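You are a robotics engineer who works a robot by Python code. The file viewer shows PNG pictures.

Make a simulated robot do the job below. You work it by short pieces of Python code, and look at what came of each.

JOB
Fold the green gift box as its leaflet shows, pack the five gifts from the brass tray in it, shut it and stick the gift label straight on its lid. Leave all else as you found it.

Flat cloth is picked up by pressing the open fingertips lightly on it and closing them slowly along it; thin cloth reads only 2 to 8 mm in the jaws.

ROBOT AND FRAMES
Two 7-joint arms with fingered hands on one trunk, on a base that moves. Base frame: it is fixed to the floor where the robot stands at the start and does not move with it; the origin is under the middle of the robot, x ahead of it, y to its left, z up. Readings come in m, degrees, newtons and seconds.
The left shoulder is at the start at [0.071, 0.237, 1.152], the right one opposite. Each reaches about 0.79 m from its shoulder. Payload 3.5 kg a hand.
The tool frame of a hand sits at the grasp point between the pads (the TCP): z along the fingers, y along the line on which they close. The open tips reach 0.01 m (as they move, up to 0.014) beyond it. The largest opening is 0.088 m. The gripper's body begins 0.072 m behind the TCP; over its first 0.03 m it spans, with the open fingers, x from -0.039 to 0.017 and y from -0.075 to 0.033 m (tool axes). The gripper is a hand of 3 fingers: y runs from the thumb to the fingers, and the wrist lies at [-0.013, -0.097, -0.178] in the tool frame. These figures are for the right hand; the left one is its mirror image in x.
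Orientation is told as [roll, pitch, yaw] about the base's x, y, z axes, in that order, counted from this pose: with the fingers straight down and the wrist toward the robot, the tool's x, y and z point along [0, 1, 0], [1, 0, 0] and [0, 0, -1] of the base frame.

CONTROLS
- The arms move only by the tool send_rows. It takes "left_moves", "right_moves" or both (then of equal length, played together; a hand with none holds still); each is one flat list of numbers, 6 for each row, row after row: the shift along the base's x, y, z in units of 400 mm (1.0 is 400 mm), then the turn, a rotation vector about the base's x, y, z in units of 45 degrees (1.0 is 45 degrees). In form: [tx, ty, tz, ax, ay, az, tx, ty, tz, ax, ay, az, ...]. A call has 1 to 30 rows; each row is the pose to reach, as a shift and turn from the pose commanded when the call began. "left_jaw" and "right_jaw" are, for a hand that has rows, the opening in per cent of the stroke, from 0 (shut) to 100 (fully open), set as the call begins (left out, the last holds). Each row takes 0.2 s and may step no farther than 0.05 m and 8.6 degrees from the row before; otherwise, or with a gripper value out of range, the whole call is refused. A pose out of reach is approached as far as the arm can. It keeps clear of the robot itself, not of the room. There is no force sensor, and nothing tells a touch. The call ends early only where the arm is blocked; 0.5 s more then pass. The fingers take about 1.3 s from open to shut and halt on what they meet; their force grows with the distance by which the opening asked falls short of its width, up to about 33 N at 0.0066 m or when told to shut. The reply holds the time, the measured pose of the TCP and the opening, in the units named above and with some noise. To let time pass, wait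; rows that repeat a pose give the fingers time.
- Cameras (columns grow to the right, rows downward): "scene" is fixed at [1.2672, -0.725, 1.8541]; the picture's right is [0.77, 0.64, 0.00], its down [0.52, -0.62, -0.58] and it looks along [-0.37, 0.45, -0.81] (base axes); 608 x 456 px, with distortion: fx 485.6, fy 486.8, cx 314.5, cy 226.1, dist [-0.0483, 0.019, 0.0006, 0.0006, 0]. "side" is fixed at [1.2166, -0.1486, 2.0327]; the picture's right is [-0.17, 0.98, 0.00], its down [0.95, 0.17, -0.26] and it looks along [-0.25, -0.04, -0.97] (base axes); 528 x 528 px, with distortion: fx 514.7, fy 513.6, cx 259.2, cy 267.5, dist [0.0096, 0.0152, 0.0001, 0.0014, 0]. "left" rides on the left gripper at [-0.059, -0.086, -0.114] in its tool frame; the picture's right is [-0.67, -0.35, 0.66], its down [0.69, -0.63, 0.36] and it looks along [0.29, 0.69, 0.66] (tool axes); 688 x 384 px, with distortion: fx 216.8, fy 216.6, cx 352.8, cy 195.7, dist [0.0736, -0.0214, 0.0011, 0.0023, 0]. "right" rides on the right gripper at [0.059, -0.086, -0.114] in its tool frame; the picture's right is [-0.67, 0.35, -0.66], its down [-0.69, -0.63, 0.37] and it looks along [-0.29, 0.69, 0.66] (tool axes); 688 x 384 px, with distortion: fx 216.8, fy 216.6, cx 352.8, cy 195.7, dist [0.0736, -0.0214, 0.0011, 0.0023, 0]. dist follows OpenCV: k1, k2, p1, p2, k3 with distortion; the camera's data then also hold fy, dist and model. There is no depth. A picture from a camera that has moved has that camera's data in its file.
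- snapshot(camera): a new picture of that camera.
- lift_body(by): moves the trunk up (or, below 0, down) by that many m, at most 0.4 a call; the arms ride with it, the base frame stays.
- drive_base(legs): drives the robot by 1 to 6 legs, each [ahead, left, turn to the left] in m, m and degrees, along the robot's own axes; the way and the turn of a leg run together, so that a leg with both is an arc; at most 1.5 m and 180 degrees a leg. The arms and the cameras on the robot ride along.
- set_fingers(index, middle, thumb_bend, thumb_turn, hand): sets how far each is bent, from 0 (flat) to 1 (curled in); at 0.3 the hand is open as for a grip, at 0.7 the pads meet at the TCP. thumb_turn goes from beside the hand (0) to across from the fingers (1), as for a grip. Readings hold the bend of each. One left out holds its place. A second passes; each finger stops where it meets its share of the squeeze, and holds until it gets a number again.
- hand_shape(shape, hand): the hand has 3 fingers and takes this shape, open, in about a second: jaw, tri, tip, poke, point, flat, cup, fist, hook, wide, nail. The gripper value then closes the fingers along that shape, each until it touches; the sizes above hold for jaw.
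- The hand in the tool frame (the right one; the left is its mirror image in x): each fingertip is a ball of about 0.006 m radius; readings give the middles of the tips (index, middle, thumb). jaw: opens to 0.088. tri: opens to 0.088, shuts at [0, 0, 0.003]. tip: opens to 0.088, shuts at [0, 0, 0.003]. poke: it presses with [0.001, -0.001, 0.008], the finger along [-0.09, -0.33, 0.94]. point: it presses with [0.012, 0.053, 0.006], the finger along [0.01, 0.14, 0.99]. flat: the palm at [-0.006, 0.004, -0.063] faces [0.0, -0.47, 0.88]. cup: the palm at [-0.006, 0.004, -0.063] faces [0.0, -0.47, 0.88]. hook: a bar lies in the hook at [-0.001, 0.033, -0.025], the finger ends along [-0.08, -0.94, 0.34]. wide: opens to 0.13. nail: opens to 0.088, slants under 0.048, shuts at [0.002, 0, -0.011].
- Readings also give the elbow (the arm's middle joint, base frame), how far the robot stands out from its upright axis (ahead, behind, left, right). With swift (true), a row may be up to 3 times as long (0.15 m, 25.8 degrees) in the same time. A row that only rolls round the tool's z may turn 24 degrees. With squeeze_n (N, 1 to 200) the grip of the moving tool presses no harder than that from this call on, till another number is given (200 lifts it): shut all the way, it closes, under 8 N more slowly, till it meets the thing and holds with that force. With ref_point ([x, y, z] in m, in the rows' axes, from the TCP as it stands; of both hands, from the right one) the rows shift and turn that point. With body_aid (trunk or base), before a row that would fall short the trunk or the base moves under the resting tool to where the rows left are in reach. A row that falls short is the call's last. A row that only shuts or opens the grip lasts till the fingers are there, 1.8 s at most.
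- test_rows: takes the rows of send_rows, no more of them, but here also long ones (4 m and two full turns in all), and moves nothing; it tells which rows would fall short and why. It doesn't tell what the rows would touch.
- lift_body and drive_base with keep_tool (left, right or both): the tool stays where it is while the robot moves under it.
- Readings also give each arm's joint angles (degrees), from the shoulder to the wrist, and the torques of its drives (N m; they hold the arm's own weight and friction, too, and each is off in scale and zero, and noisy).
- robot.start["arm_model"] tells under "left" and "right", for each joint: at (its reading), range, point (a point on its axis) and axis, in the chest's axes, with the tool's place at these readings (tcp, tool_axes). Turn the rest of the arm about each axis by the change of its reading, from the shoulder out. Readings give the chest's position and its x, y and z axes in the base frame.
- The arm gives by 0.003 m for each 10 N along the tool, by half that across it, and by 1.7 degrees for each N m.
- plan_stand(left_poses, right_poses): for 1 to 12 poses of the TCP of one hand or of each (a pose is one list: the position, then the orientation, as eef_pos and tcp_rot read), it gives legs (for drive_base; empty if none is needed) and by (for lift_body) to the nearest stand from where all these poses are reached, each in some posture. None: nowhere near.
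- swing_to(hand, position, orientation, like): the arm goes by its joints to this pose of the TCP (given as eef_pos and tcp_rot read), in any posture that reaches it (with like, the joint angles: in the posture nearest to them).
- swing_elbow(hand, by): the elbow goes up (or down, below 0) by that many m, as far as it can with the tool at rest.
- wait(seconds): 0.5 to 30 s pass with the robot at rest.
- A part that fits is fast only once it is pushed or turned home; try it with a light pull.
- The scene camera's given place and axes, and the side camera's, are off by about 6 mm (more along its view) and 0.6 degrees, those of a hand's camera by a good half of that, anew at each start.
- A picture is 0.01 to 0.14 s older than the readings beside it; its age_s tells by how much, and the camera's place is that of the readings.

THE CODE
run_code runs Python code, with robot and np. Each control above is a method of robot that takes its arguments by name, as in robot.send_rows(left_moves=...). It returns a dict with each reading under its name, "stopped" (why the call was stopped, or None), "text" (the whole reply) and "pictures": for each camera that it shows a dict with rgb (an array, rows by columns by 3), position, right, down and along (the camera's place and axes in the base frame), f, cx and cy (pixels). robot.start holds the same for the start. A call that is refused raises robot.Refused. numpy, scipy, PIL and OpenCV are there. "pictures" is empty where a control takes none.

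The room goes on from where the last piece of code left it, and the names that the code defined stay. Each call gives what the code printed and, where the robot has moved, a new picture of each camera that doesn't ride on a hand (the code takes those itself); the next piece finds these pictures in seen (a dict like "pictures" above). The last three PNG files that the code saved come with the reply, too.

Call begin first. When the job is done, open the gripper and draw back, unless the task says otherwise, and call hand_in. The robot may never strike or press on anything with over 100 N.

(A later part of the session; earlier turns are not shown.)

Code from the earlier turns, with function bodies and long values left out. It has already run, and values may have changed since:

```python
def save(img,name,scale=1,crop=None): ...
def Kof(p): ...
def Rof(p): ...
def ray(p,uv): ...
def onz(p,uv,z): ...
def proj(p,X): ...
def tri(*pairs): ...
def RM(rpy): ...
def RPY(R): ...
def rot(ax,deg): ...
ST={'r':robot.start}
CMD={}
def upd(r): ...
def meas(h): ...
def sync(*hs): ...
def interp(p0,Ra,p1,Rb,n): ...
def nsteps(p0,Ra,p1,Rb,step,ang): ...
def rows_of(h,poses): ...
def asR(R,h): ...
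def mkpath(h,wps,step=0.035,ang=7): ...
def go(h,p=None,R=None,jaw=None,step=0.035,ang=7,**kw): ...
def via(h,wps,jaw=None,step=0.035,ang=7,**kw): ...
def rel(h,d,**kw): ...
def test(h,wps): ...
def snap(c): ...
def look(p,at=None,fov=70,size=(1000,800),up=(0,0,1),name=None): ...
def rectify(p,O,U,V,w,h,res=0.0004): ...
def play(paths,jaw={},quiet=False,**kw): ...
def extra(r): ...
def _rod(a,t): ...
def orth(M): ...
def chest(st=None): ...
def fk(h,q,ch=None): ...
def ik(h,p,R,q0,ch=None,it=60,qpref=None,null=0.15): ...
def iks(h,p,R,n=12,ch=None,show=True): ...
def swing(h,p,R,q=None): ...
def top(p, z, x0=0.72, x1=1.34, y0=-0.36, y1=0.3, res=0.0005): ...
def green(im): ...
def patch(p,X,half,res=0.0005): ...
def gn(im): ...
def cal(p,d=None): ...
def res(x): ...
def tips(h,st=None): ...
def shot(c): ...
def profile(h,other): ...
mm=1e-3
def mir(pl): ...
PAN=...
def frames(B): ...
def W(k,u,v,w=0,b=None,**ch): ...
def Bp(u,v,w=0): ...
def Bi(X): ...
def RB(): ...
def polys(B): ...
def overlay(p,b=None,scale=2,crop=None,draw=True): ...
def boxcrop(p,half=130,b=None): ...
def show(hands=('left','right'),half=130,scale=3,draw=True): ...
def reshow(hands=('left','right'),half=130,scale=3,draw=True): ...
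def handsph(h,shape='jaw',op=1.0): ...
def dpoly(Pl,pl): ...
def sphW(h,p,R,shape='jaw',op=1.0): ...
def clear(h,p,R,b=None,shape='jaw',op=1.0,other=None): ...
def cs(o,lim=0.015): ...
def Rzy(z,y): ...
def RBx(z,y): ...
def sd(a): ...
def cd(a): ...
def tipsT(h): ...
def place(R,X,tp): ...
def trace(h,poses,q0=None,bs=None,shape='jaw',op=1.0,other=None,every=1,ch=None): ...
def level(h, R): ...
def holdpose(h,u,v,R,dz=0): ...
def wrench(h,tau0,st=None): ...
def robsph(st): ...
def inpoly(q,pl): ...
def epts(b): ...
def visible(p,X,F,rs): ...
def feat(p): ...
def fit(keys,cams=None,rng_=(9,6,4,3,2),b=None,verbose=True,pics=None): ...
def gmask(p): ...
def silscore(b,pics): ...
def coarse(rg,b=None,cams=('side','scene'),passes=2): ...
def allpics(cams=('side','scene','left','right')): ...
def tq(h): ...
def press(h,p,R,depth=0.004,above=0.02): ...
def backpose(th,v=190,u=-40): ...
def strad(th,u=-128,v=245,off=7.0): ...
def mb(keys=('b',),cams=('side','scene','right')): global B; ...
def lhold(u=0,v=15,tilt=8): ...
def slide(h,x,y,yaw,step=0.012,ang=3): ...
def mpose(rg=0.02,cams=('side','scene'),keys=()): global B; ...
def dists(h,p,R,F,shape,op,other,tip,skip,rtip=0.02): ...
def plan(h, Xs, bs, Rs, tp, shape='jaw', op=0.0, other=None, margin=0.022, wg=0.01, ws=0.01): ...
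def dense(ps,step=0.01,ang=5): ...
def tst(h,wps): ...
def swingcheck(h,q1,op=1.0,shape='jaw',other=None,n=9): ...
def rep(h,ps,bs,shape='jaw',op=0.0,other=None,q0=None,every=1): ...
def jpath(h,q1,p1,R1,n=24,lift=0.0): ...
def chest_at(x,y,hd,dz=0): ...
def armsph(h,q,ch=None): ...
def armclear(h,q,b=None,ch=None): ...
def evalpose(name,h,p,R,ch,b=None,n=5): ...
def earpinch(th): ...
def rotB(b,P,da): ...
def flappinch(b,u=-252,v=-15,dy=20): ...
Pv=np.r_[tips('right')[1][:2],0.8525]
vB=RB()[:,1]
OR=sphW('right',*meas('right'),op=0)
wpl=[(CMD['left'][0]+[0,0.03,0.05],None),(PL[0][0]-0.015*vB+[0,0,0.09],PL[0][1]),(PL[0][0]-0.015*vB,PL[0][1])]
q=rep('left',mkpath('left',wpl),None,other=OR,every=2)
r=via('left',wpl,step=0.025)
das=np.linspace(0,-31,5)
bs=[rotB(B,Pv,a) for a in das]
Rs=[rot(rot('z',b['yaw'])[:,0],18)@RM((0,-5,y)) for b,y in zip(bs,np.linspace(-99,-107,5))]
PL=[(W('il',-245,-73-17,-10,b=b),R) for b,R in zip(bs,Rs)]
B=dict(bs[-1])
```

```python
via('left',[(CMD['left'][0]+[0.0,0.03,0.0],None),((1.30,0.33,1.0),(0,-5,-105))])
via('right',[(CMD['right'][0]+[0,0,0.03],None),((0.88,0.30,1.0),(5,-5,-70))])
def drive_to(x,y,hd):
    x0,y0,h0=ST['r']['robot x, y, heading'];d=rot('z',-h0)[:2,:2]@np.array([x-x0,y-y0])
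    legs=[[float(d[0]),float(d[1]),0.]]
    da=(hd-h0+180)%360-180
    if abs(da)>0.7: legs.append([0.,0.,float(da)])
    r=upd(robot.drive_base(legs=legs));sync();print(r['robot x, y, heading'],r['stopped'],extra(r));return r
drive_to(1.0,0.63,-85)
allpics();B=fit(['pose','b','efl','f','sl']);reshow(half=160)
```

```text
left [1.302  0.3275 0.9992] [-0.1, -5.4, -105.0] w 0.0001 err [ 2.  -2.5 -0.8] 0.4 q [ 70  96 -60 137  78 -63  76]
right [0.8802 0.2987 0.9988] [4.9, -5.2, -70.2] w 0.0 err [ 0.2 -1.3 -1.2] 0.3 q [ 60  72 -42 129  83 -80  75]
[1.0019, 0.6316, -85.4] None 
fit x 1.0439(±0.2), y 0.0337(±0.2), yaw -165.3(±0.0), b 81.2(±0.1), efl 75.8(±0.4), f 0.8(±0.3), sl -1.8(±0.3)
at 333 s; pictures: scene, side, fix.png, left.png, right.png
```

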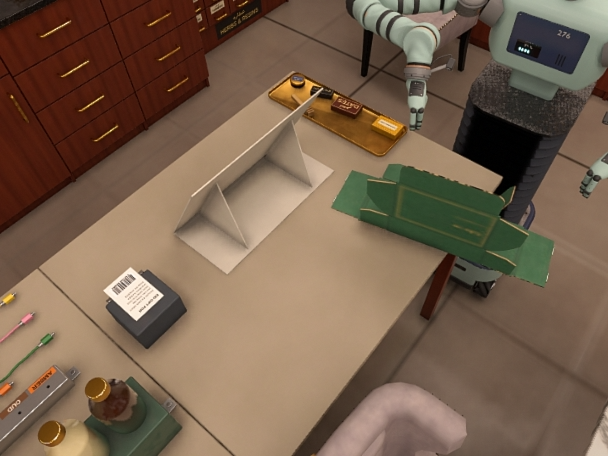

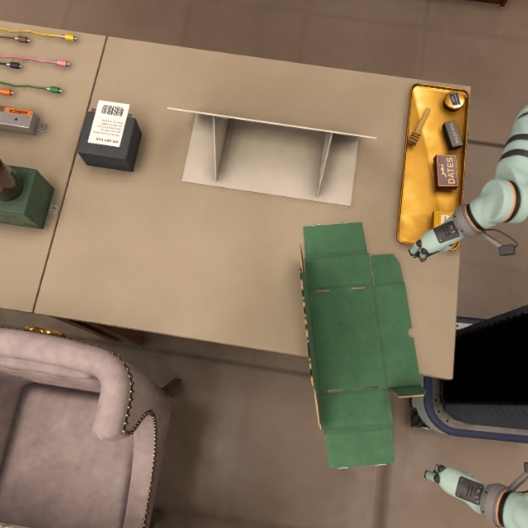

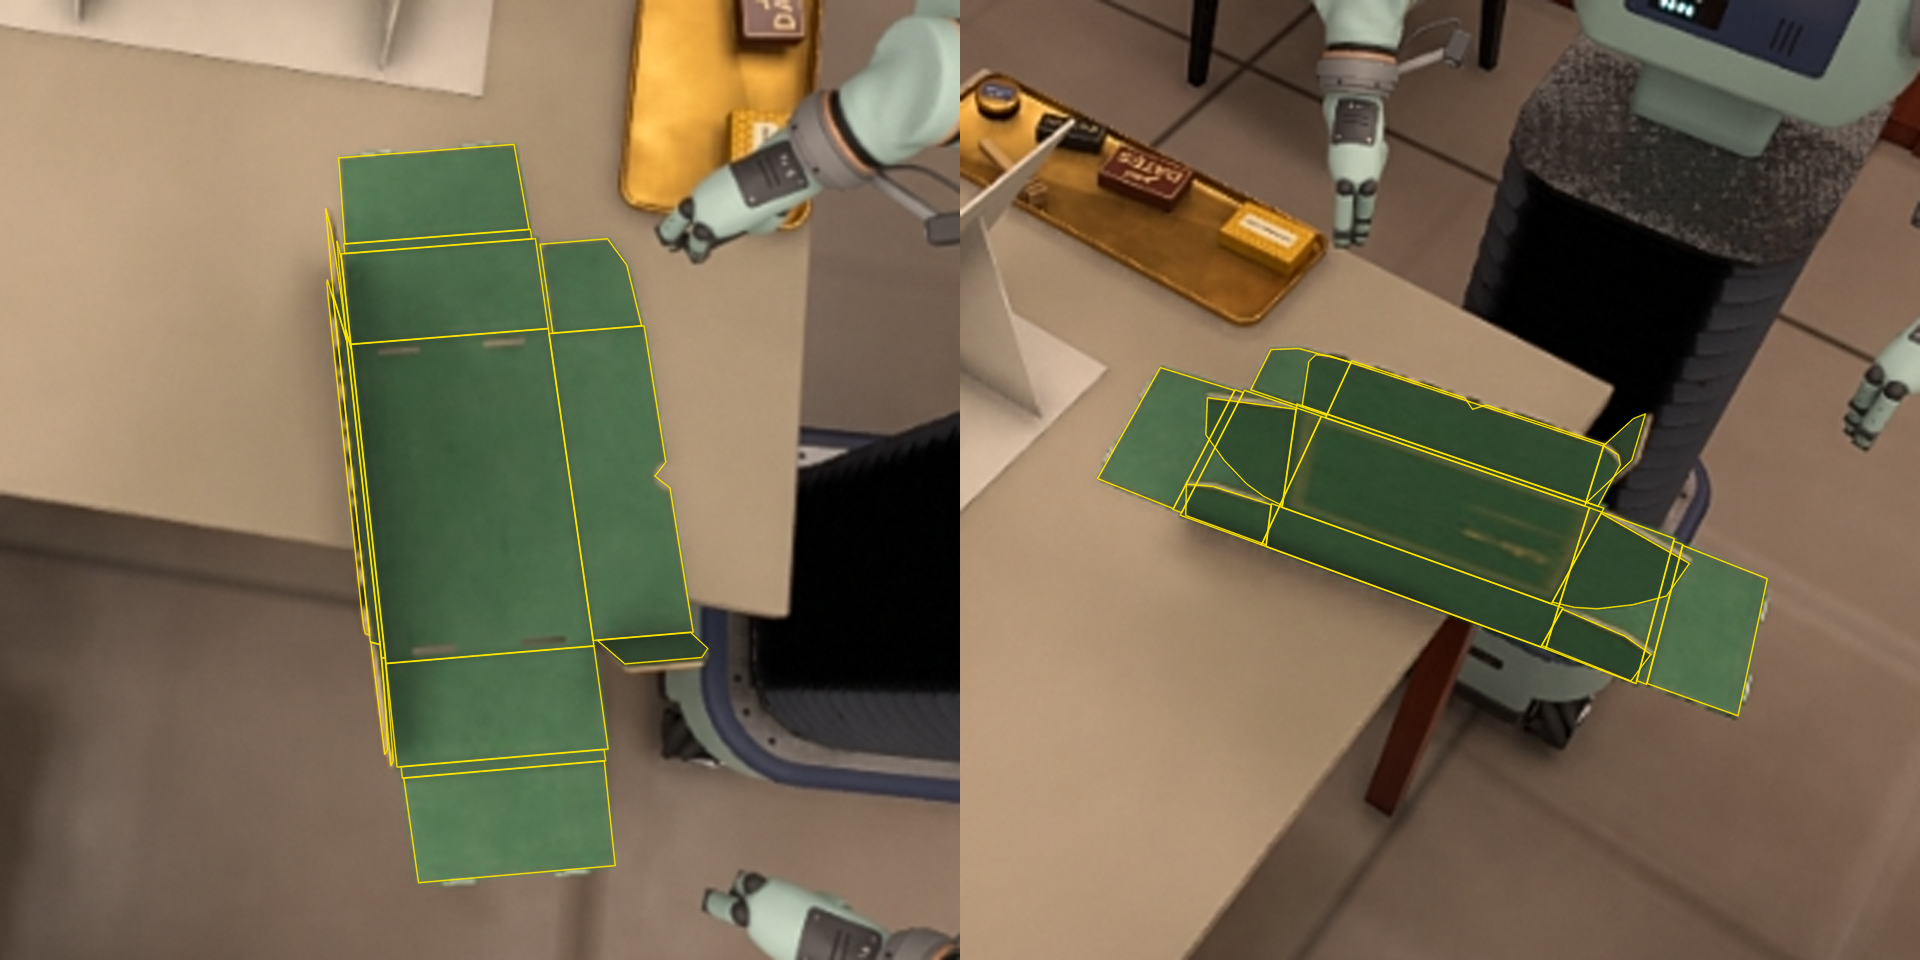

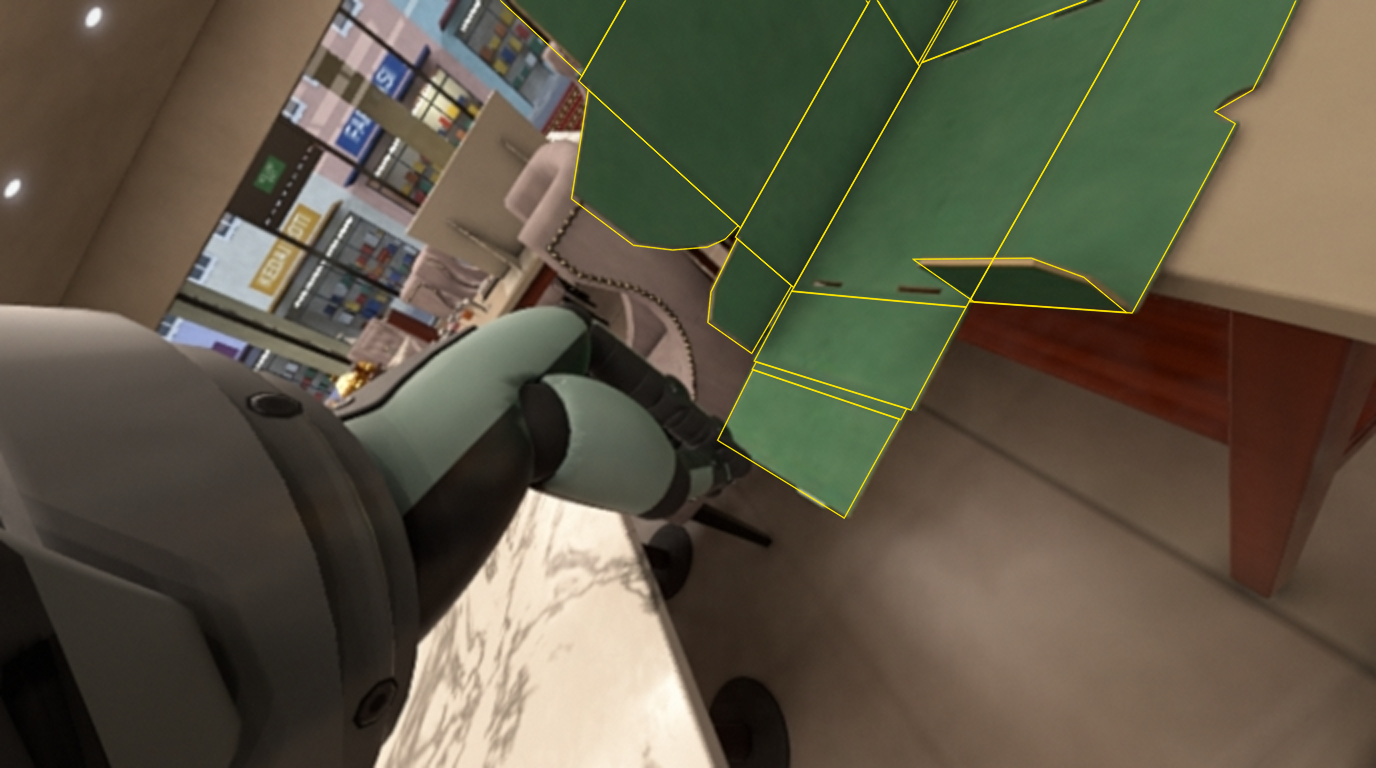

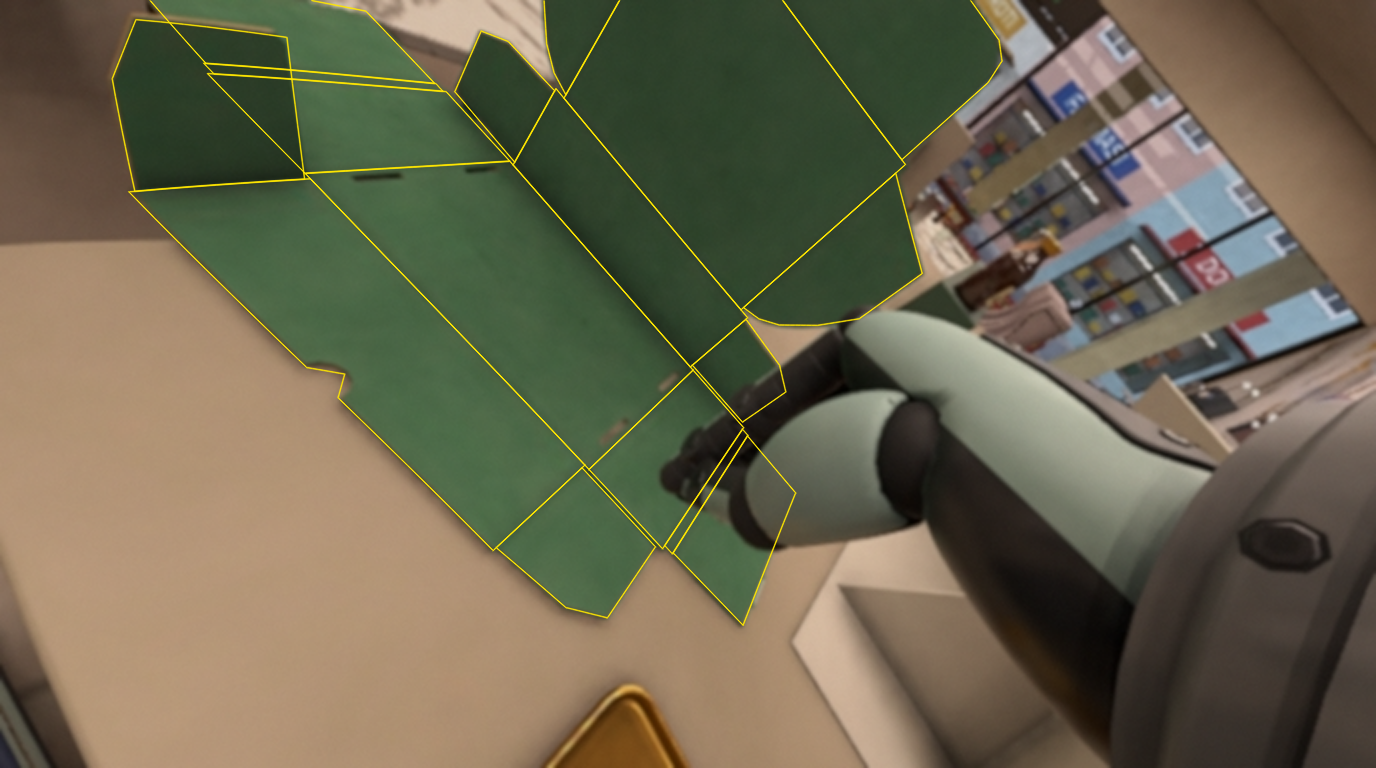

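```python
B.update(sl=0,efl=75,f=1)
play({'left':[CMD['left']],'right':[CMD['right']]},{'left':50,'right':100},quiet=True)
ph,Rh=holdpose('right',10,-15,RBx((0,0.05,-1),(-0.9,0.42,0)))
OR=sphW('right',ph,Rh);print(Bi(ph+tipsT('right')@Rh.T))
wpr=[(ph+[-0.03,0.04,0.12],Rh),(ph+[0,0,0.03],Rh)]
rep('right',mkpath('right',wpr)+[(ph,Rh)],None,op=1,other=sphW('left',*CMD['left']),every=3);tst('right',wpr)
print(cs(clear('right',ph,Rh,dict(B,f=115,efl=10)),0.03))
def earpinch(th,ea=75,k='efl'):
    b=dict(B,f=th,efl=ea);Re=frames(b)['efl'][0];a=np.interp(th,[0,90],[70,82])
    R=Re@Rzy((cd(a),sd(a),0),(0,0,1));return W('efl',-160,-127,-1.2,b=b),R
ths=[1,15,30,45,60,75,88];PE=[earpinch(t) for t in ths]
wpl=[(PE[0][0]-0.07*PE[0][1][:,2]+[0,0,0.03],PE[0][1]),(PE[0][0]-0.04*PE[0][1][:,2],PE[0][1]),PE[0]]
q=rep('left',mkpath('left',wpl),None,op=0.5,other=OR,every=3);rep('left',PE,[dict(B,f=t) for t in ths],other=OR,q0=q);tst('left',wpl+PE)
```

```text
[[-35.8322  -4.5711   6.7474]
 [-33.7122  11.1306   6.5   ]
 [ 53.7122 -41.1306   6.5   ]]
0 z [-0.09  0.06 -0.99] y [-0.29  0.95  0.08] [ 61  69 -43 124  86 -78  65]  elb [0.55 0.34 1.12] {} {}
3 z [-0.05  0.04 -1.  ] y [-0.61  0.79  0.07] [ 66  58 -46 112  94 -75  38]  elb [0.59 0.3  1.1 ] {} {}
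6 z [-0.01  0.04 -1.  ] y [-0.85  0.53  0.03] [ 71  47 -47  96 105 -78  11]  elb [0.65 0.27 1.09] {} {}
9 z [ 0.    0.05 -1.  ] y [-0.91  0.42  0.02] [ 70  34 -47  78 102 -78  -6]  elb [0.71 0.26 1.06] {} {}
11 z [ 0.    0.05 -1.  ] y [-0.91  0.42  0.02] [ 66  27 -46  69  97 -74 -15]  elb [0.73 0.27 1.02] {'base': -1, 'table': 3} {}
every row is in reach
{'base': -1, 'f': -1, 'table': 3}
0 z [ 0.    0.17 -0.99] y [0.48 0.87 0.15] [ 66  92 -58 141  70 -67  79]  elb [1.53 0.5  1.2 ] {} {}
3 z [-0.06  0.44 -0.9 ] y [0.66 0.69 0.29] [ 48  80 -45 141  50 -82  76] e0.098 elb [1.53 0.48 1.12] {} {}
6 z [-0.06  0.68 -0.73] y [0.82 0.45 0.35] [ 28  60 -37 141  29 -87  49] e0.141 elb [1.5 0.5 1. ] {} {}
9 z [ 0.01  0.86 -0.51] y [0.93 0.18 0.33] [ 16  48 -42 141   4 -70  19] e0.118 elb [1.46 0.55 0.93] {} {}
12 z [ 0.09  0.93 -0.34] y [0.97 0.   0.26] [ 13  44 -46 141 -13 -51   5] e0.013 elb [1.44 0.56 0.92] {} {}
15 z [ 0.09  0.93 -0.34] y [0.97 0.   0.26] [ 16  42 -43 129 -15 -40   5]  elb [1.43 0.55 0.91] {} {}
0 z [ 0.09  0.93 -0.34] y [0.97 0.   0.26] [ 16  42 -43 129 -15 -40   5]  elb [1.43 0.55 0.91] {'efl': -4} {}
1 z [ 0.08  0.84 -0.53] y [0.97 0.07 0.25] [ 25  46 -43 132  10 -52   7]  elb [1.45 0.5  0.94] {'efl': -4} {}
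2 z [ 0.07  0.7  -0.71] y [0.97 0.13 0.22] [ 35  50 -42 130  34 -59  11]  elb [1.46 0.46 0.97] {'efl': -4} {}
3 z [ 0.06  0.52 -0.85] y [0.97 0.18 0.18] [ 44  53 -43 124  55 -61  13]  elb [1.46 0.43 1.01] {'efl': -4} {}
4 z [ 0.05  0.32 -0.95] y [0.97 0.22 0.13] [ 53  55 -46 114  75 -62   9]  elb [1.46 0.4  1.04] {'efl': -4} {}
5 z [ 0.04  0.09 -0.99] y [0.97 0.25 0.07] [ 59  53 -48 101  95 -66   3]  elb [1.45 0.38 1.06] {'efl': -4} {}
6 z [ 0.04 -0.1  -0.99] y [0.97 0.26 0.01] [ 63  49 -49  88 111 -73  -1]  elb [1.43 0.36 1.06] {'efl': -4} {}
left hand would fall short: row 1, 2, 3 (row 1: joint 4 at its end (1 is at the shoulder); short by 0.135 m and 67.0 degrees; another posture of the arm reaches the last pose; with body_aid the robot looks for a place from which the rows are in reach)
at 339 s; pictures: scene, side
```

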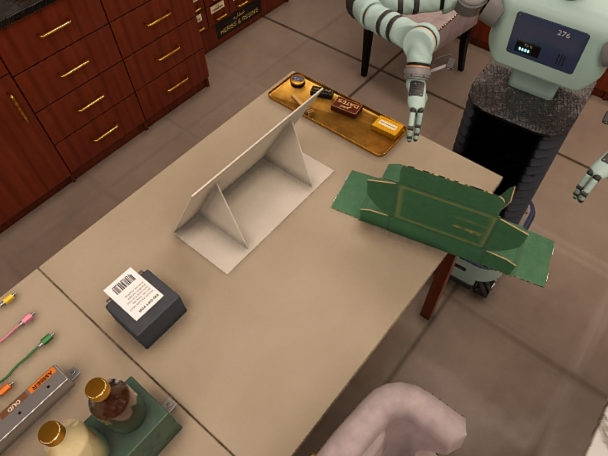

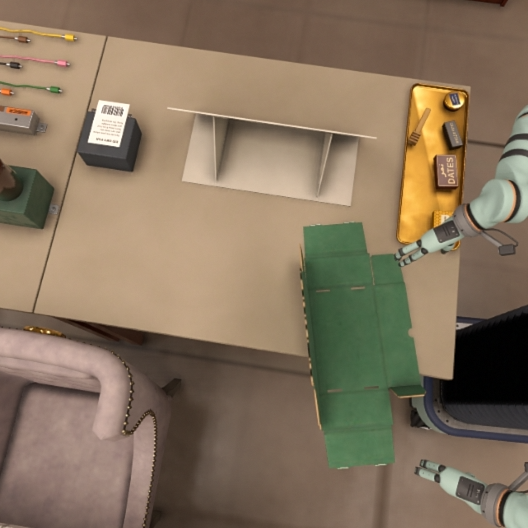

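```python
ph,Rh=holdpose('right',10,0,RBx((0,0.05,-1),(-0.96,0.28,0)));OR=sphW('right',ph,Rh)
wpr=[(ph+[-0.03,0.04,0.12],Rh),(ph+[0,0,0.03],Rh)]
wpl=[((1.22,0.11,0.99),CMD['left'][1]),(PE[0][0]+[0.015,-0.01,0.07],PE[0][1]),PE[0]]
q=rep('left',mkpath('left',wpl),None,op=0.5,other=OR,every=3);tst('left',wpl+PE);tst('right',wpr)
print(cs(clear('right',ph,Rh,dict(B,f=115,efl=10)),0.03))
```

```text
0 z [ 0.04  0.08 -1.  ] y [0.41 0.91 0.09] [ 70  87 -58 132  78 -69  78]  elb [1.52 0.47 1.19] {} {}
3 z [ 0.04  0.08 -1.  ] y [0.41 0.91 0.09] [ 72  67 -57 115  78 -79  77]  elb [1.48 0.39 1.14] {} {}
6 z [-0.05  0.35 -0.93] y [0.6  0.76 0.25] [ 65  65 -54 126  58 -81  72]  elb [1.48 0.4  1.11] {} {}
9 z [-0.07  0.61 -0.79] y [0.77 0.54 0.34] [ 54  62 -52 134  38 -80  60]  elb [1.48 0.42 1.07] {} {}
12 z [-0.02  0.81 -0.59] y [0.9  0.27 0.35] [ 44  59 -52 138  16 -71  43]  elb [1.48 0.44 1.03] {} {}
15 z [ 0.09  0.93 -0.34] y [0.97 0.   0.26] [ 36  59 -53 138  -6 -55  26]  elb [1.49 0.47 1.  ] {} {}
18 z [ 0.09  0.93 -0.34] y [0.97 0.   0.26] [ 24  49 -53 130 -22 -46  22]  elb [1.46 0.51 0.94] {} {}
every row is in reach
every row is in reach
{'base': -1, 'f': 17, 'table': 3}
at 339 s; pictures: scene, side
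```

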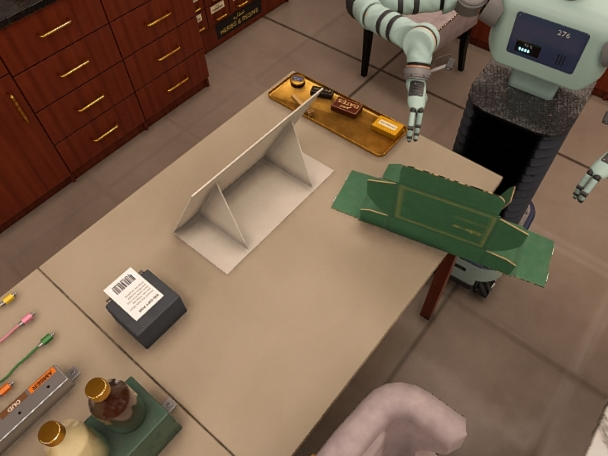

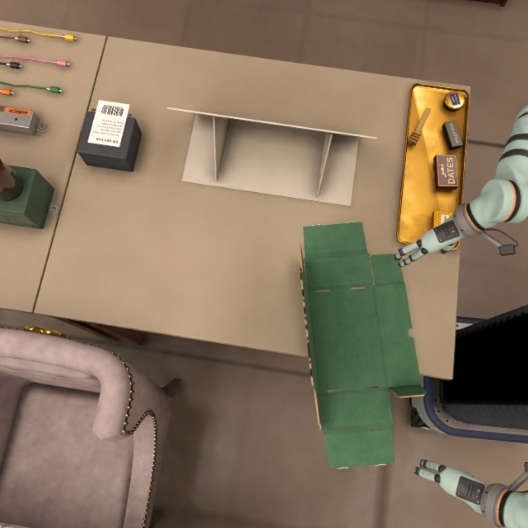

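```python
via('right',wpr[:1]);tauR=press('right',ph,Rh,0.005,0.03)
r=via('left',wpl,step=0.025)
if r['ok']:
    go('left',jaw=0,squeeze_n=15)
    play({'left':dense([CMD['left']]+PE[1:4],0.005,4)[1:]})
    B['f']=45;allpics();B=coarse({'f':12},cams=('side','scene','right'));B=fit(['pose','f','efl']);reshow(hands=('right',),half=160)
```

```text
right [1.0056 0.0761 0.9817] [-2.9, -1.1, -1.2] w 0.082 err [ 1.  -0.   0.7] 0.4 q [ 75  39 -46  82 116 -85 -10]
press right [ 0.9  0.5 -9.7] [0.8581 0.8581 0.8568]
left [1.1373 0.1879 0.8936] [69.1, -15.1, -165.1] w 0.0429 err [-0.5 -0.9 -0. ] 0.1 q [ 53  59 -86 131 -25 -68  57]
left [1.1372 0.1881 0.8932] [69.1, -15.0, -165.1] w 0.0005 err [-0.6 -0.7 -0.4] 0.0 q [ 53  59 -86 131 -25 -68  57]
left [1.1491 0.1495 0.9155] [30.2, -10.5, -154.9] w 0.0006 err [ 0.7  1.4 -0.1] 0.3 q [ 80  68 -88 126  32 -41  48]
coarse {'f': 37.8}
fit x 1.0484(±0.2), y 0.0299(±0.2), yaw -168.0(±0.1), f 31.5(±0.4), efl 82.1(±0.6)
at 357 s; pictures: scene, side, fix.png, right.png
```

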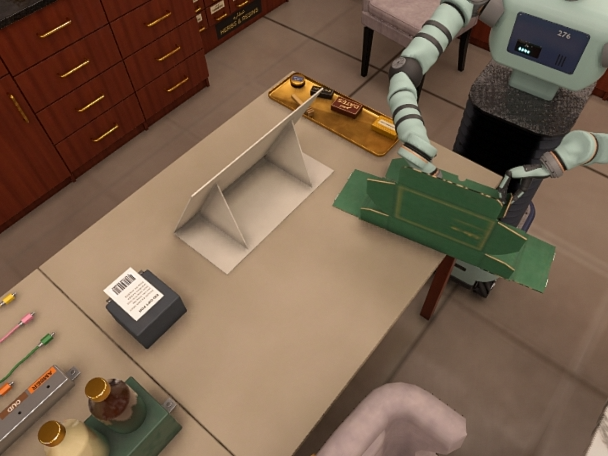

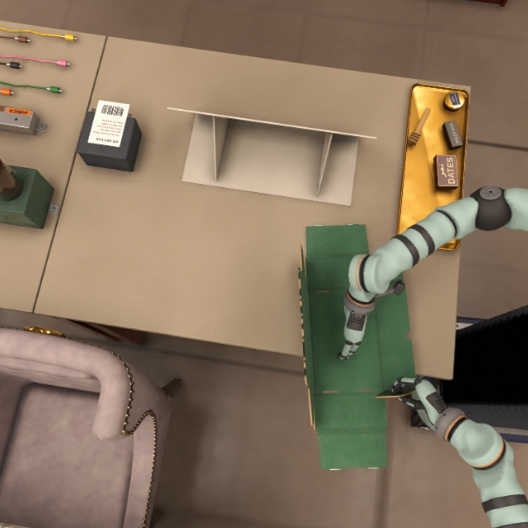

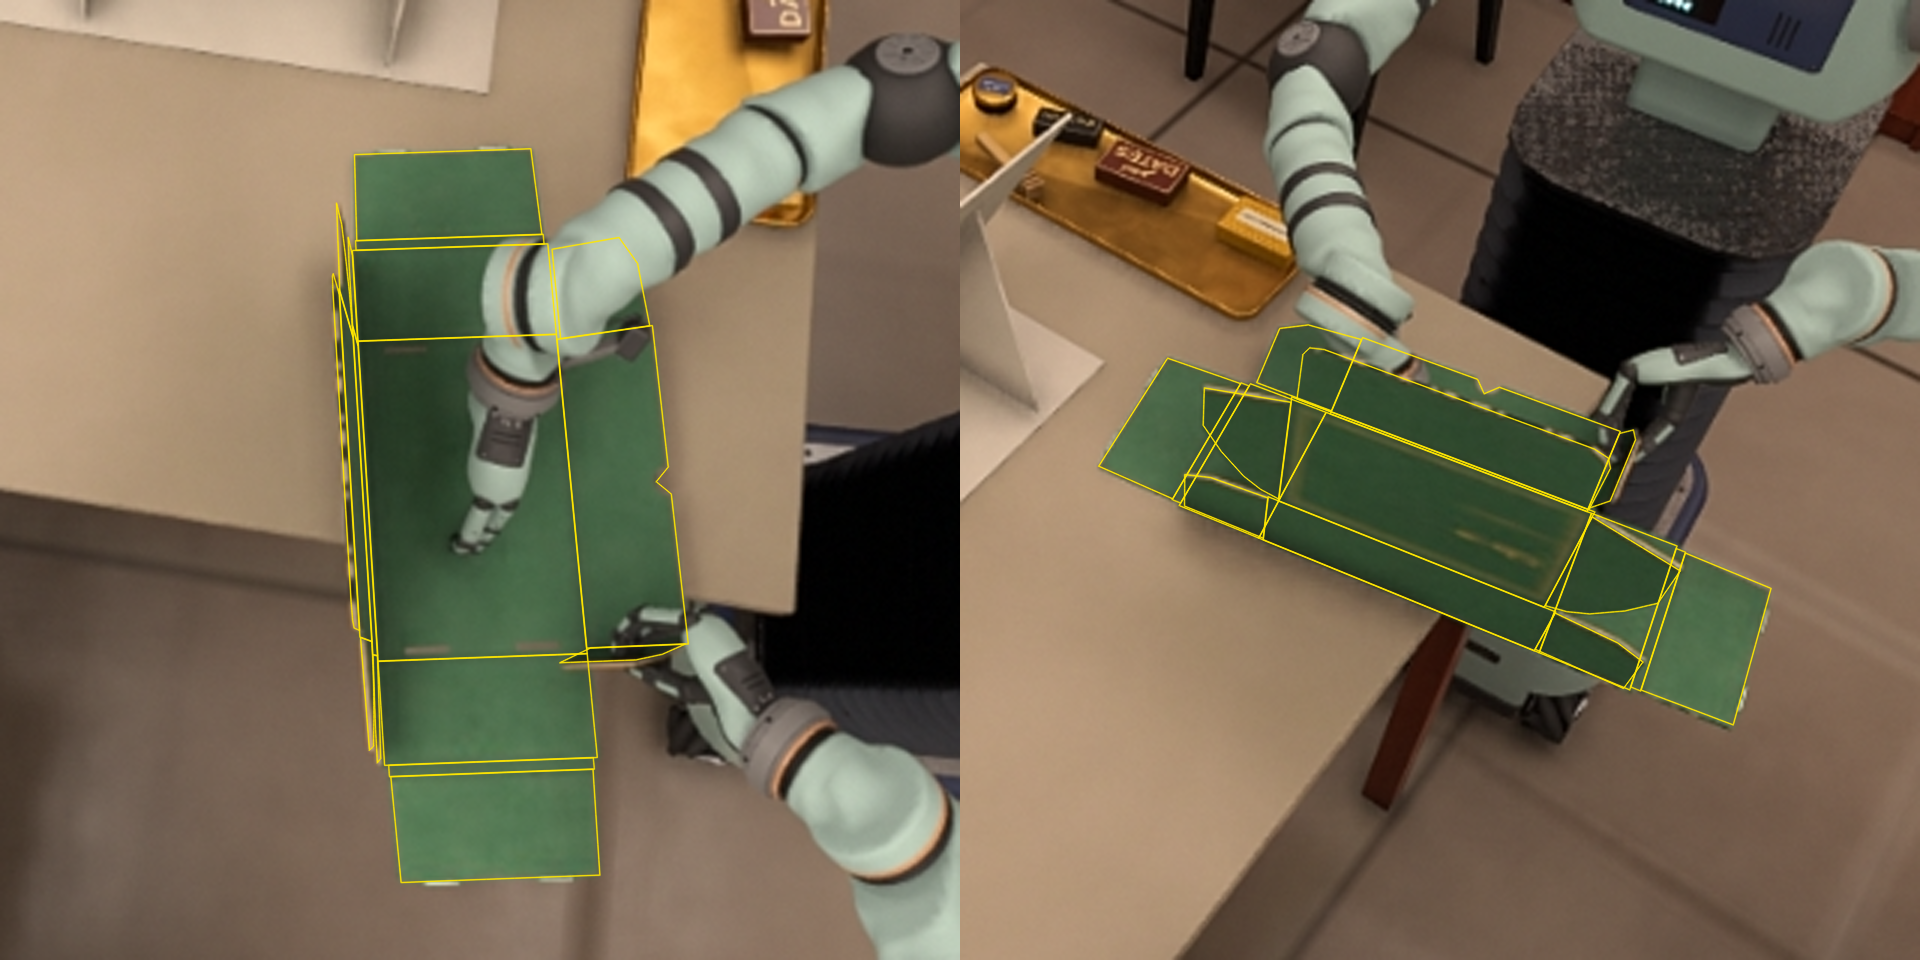

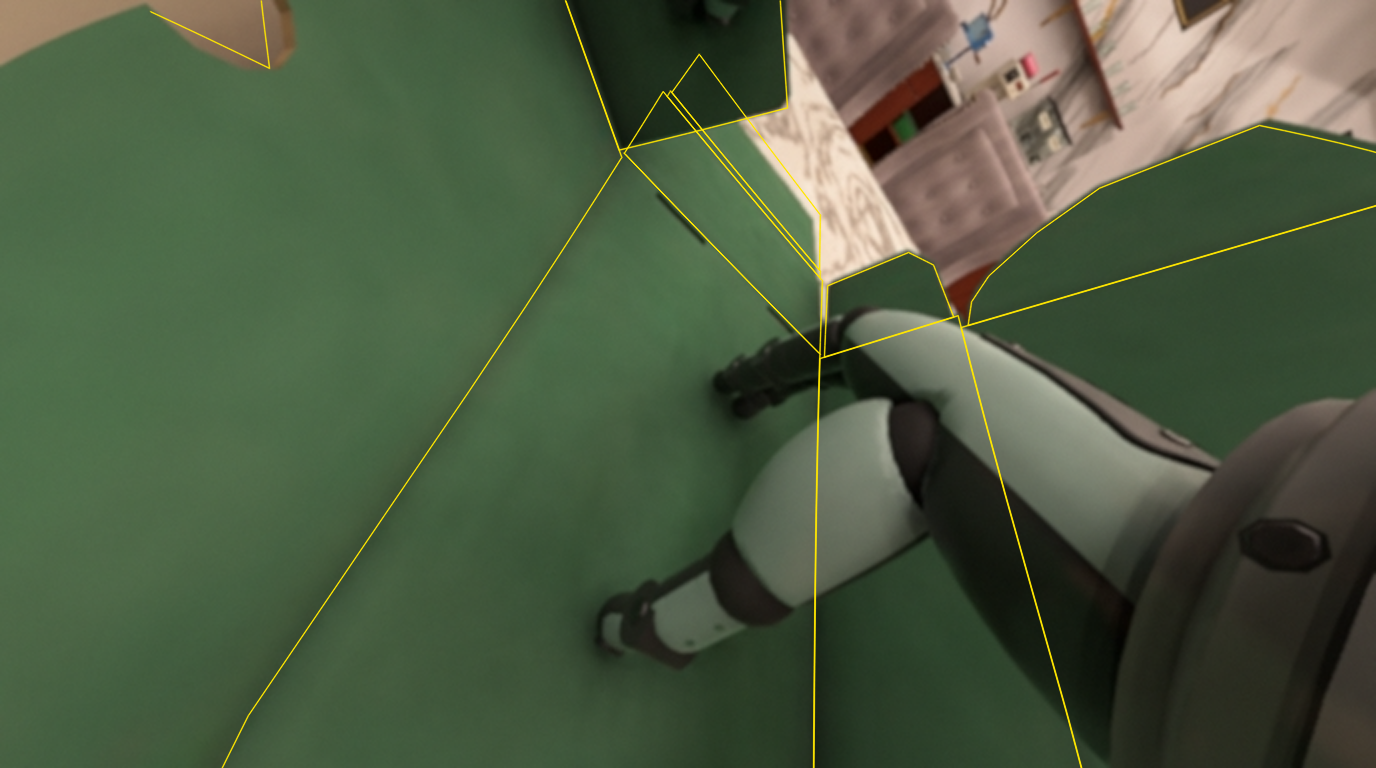

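```python
rel('right',(0,0,-0.004),step=0.002,quiet=True);print(np.round(wrench('right',tauR),1),Bi(tips('right')),ST['r']['right_bend'])
def hinge(k,b=None):
    b=b or B;par,hp,d,_=PAN[k];R,t=frames(b)[par];return R@(np.array([hp[0],hp[1],-1.2])*mm)+t,R@np.array([d[1],-d[0],0.])
def arc(h,k,da,frac=1.0,step=0.004,n=None):
    o,a=hinge(k);p0,Ra=CMD[h];r=np.linalg.norm(np.cross(p0-o,a));n=n or int(np.ceil(max(abs(np.radians(da))*r/step,abs(da*frac)/5)))
    return [(o+rot(a,da*s)@(p0-o),rot(a,da*s*frac)@Ra) for s in np.arange(1,n+1)/n]
path=arc('left','f',28,0.7);rep('left',path,[dict(B,f=B['f']+28*s) for s in np.arange(1,len(path)+1)/len(path)],other=OR,every=5)
play({'left':path});B['f']+=28;allpics();B=coarse({'f':12},cams=('side','scene','right'));B=fit(['pose','f','efl']);print(Bi(meas('left')[0]))
```

```text
[ -1.7   4.4 -18.1] [[-37.1695  -0.67     6.8629]
 [-34.8169  12.9812   6.8533]
 [ 57.6961 -20.2717   6.8111]] [0.3, 0.3, 0.38, 0.97]
0 z [ 0.04  0.49 -0.87] y [0.96 0.23 0.17] [ 80  67 -86 123  38 -40  43]  elb [1.47 0.38 1.16] {'efl': -4} {}
5 z [ 0.04  0.32 -0.95] y [0.96 0.26 0.13] [ 81  65 -82 113  69 -36  19]  elb [1.47 0.38 1.16] {'efl': -4} {}
8 z [ 0.04  0.21 -0.98] y [0.96 0.28 0.1 ] [ 79  63 -77 106  88 -41   6]  elb [1.46 0.37 1.14] {'efl': -4} {}
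left [1.1553 0.1178 0.9172] [10.9, -5.8, -152.2] w 0.0014 err [0.2 1.2 1.2] 0.4 q [ 109   60 -118  107   86  -12    8]
coarse {'f': 60.66}
fit x 1.0500(±0.2), y 0.0269(±0.2), yaw -169.8(±0.1), f 55.6(±0.3), efl 84.9(±0.6)
[-119.753   -70.8978   64.7   ]
at 364 s; pictures: scene, side
```

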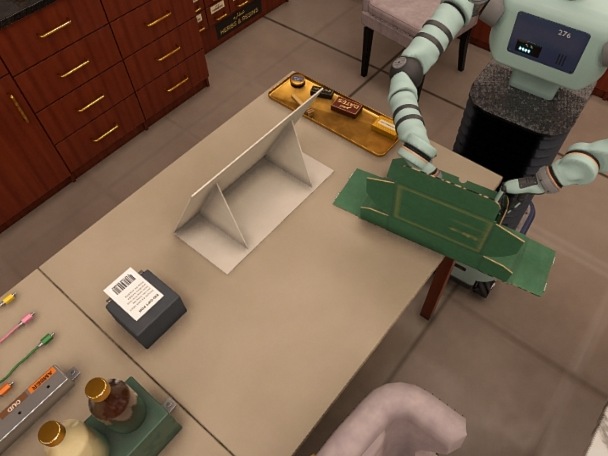

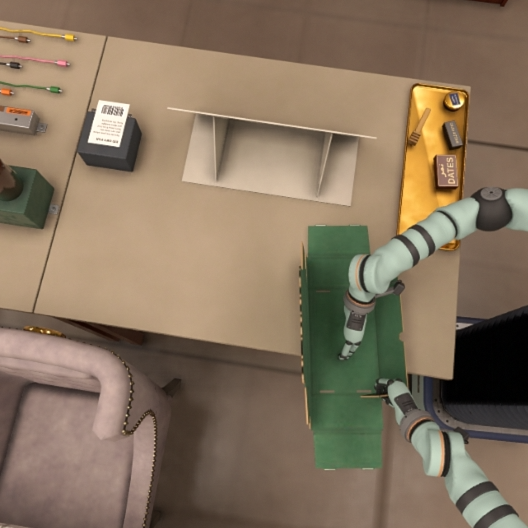

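```python
play({'left':arc('left','f',25,0.6)});B['f']+=24;allpics(('side','scene','right'));B=fit(['pose','f','efl'])
path=arc('left','efl',-(B['efl']+8),0.9)
rep('left',path,[dict(B,efl=B['efl']-(B['efl']+8)*s) for s in np.arange(1,len(path)+1)/len(path)],other=OR,every=4);tst('left',path[:30])
```

```text
left [1.1599 0.0934 0.9093] [-3.5, -1.0, -151.6] w 0.0003 err [0.1 2.9 2.9] 0.5 q [ 94  57 -97  88 135 -40 -24]
fit x 1.0501(±0.2), y 0.0262(±0.2), yaw -170.2(±0.1), f 77.2(±0.3), efl 81.9(±0.7)
0 z [ 0.05 -0.05 -1.  ] y [0.92 0.4  0.03] [ 90  57 -92  89 126 -40 -15]  elb [1.43 0.34 1.18] {'efl': -8} {}
4 z [ 0.13 -0.02 -0.99] y [0.75 0.65 0.09] [ 80  63 -81  99  94 -37  23]  elb [1.46 0.37 1.15] {'efl': -7} {}
8 z [ 0.2   0.03 -0.98] y [0.51 0.85 0.13] [ 67  65 -68 109  67 -47  60]  elb [1.48 0.4  1.11] {'efl': -7} {}
12 z [ 0.25  0.1  -0.96] y [0.22 0.96 0.16] [ 54  62 -55 117  54 -65  88]  elb [1.48 0.42 1.07] {'efl': -7} {}
16 z [ 0.27  0.18 -0.95] y [-0.09  0.98  0.16] [ 44  53 -44 123  48 -89 109]  elb [1.46 0.43 1.01] {'efl': -7} {}
17 z [ 0.27  0.2  -0.94] y [-0.17  0.97  0.16] [ 41  50 -42 124  47 -95 113]  elb [1.45 0.44 0.99] {'efl': -7} {}
every row is in reach
at 369 s; pictures: scene, side
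```

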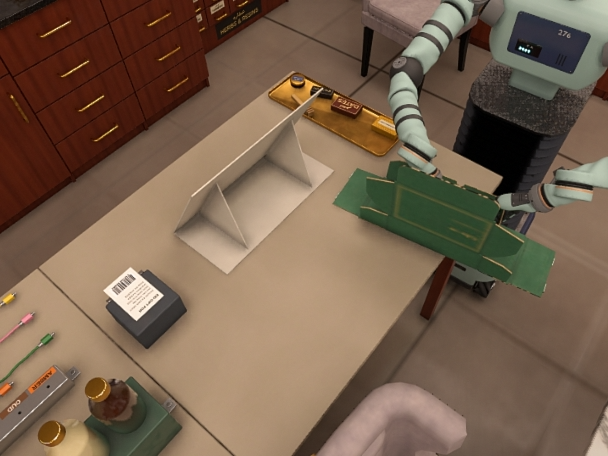

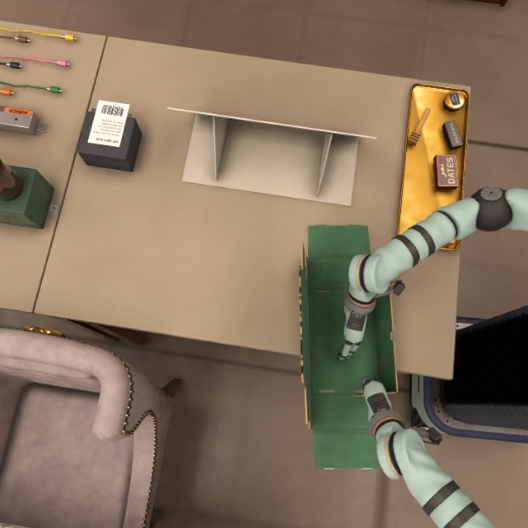

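```python
play({'left':arc('left','efl',-(B['efl']+8),0.8)})
allpics(('side','scene','right'));B['efl']=-8;B=coarse({'f':20,'efl':20},cams=('side','scene','right'));B=fit(['pose','f','efl'])
upd(robot.wait(seconds=3))
go('left',jaw=70,quiet=True);rel('left',(0.02,0.0,0.09))
allpics();B['efl']=20;B['f']=58;B=coarse({'f':20,'efl':30},cams=('side','scene','right','left'));B=fit(['pose','f','efl']);reshow(half=160)
```

```text
left [1.1965 0.1448 0.8975] [-15.7, -9.8, -79.6] w 0.0 err [0.4 1.8 1.4] 0.4 q [ 49  60 -51 125  48 -82 109]
coarse {'f': 78.17, 'efl': -28.0}
fit x 1.0501(±0.2), y 0.0263(±0.2), yaw -170.5(±0.1), f 73.1(±0.4), efl -23.9(±1.7)
left [1.2161 0.144  0.9861] [-15.6, -9.7, -79.5] w 0.0611 err [0. 1. 0.] 0.3 q [ 58  68 -46 129  66 -86 108]
coarse {'f': 63.0, 'efl': 9.5}
fit x 1.0498(±0.2), y 0.0264(±0.2), yaw -170.5(±0.1), f 56.4(±0.3), efl 14.7(±0.8)
at 387 s; pictures: scene, side, fix.png, left.png, right.png
```

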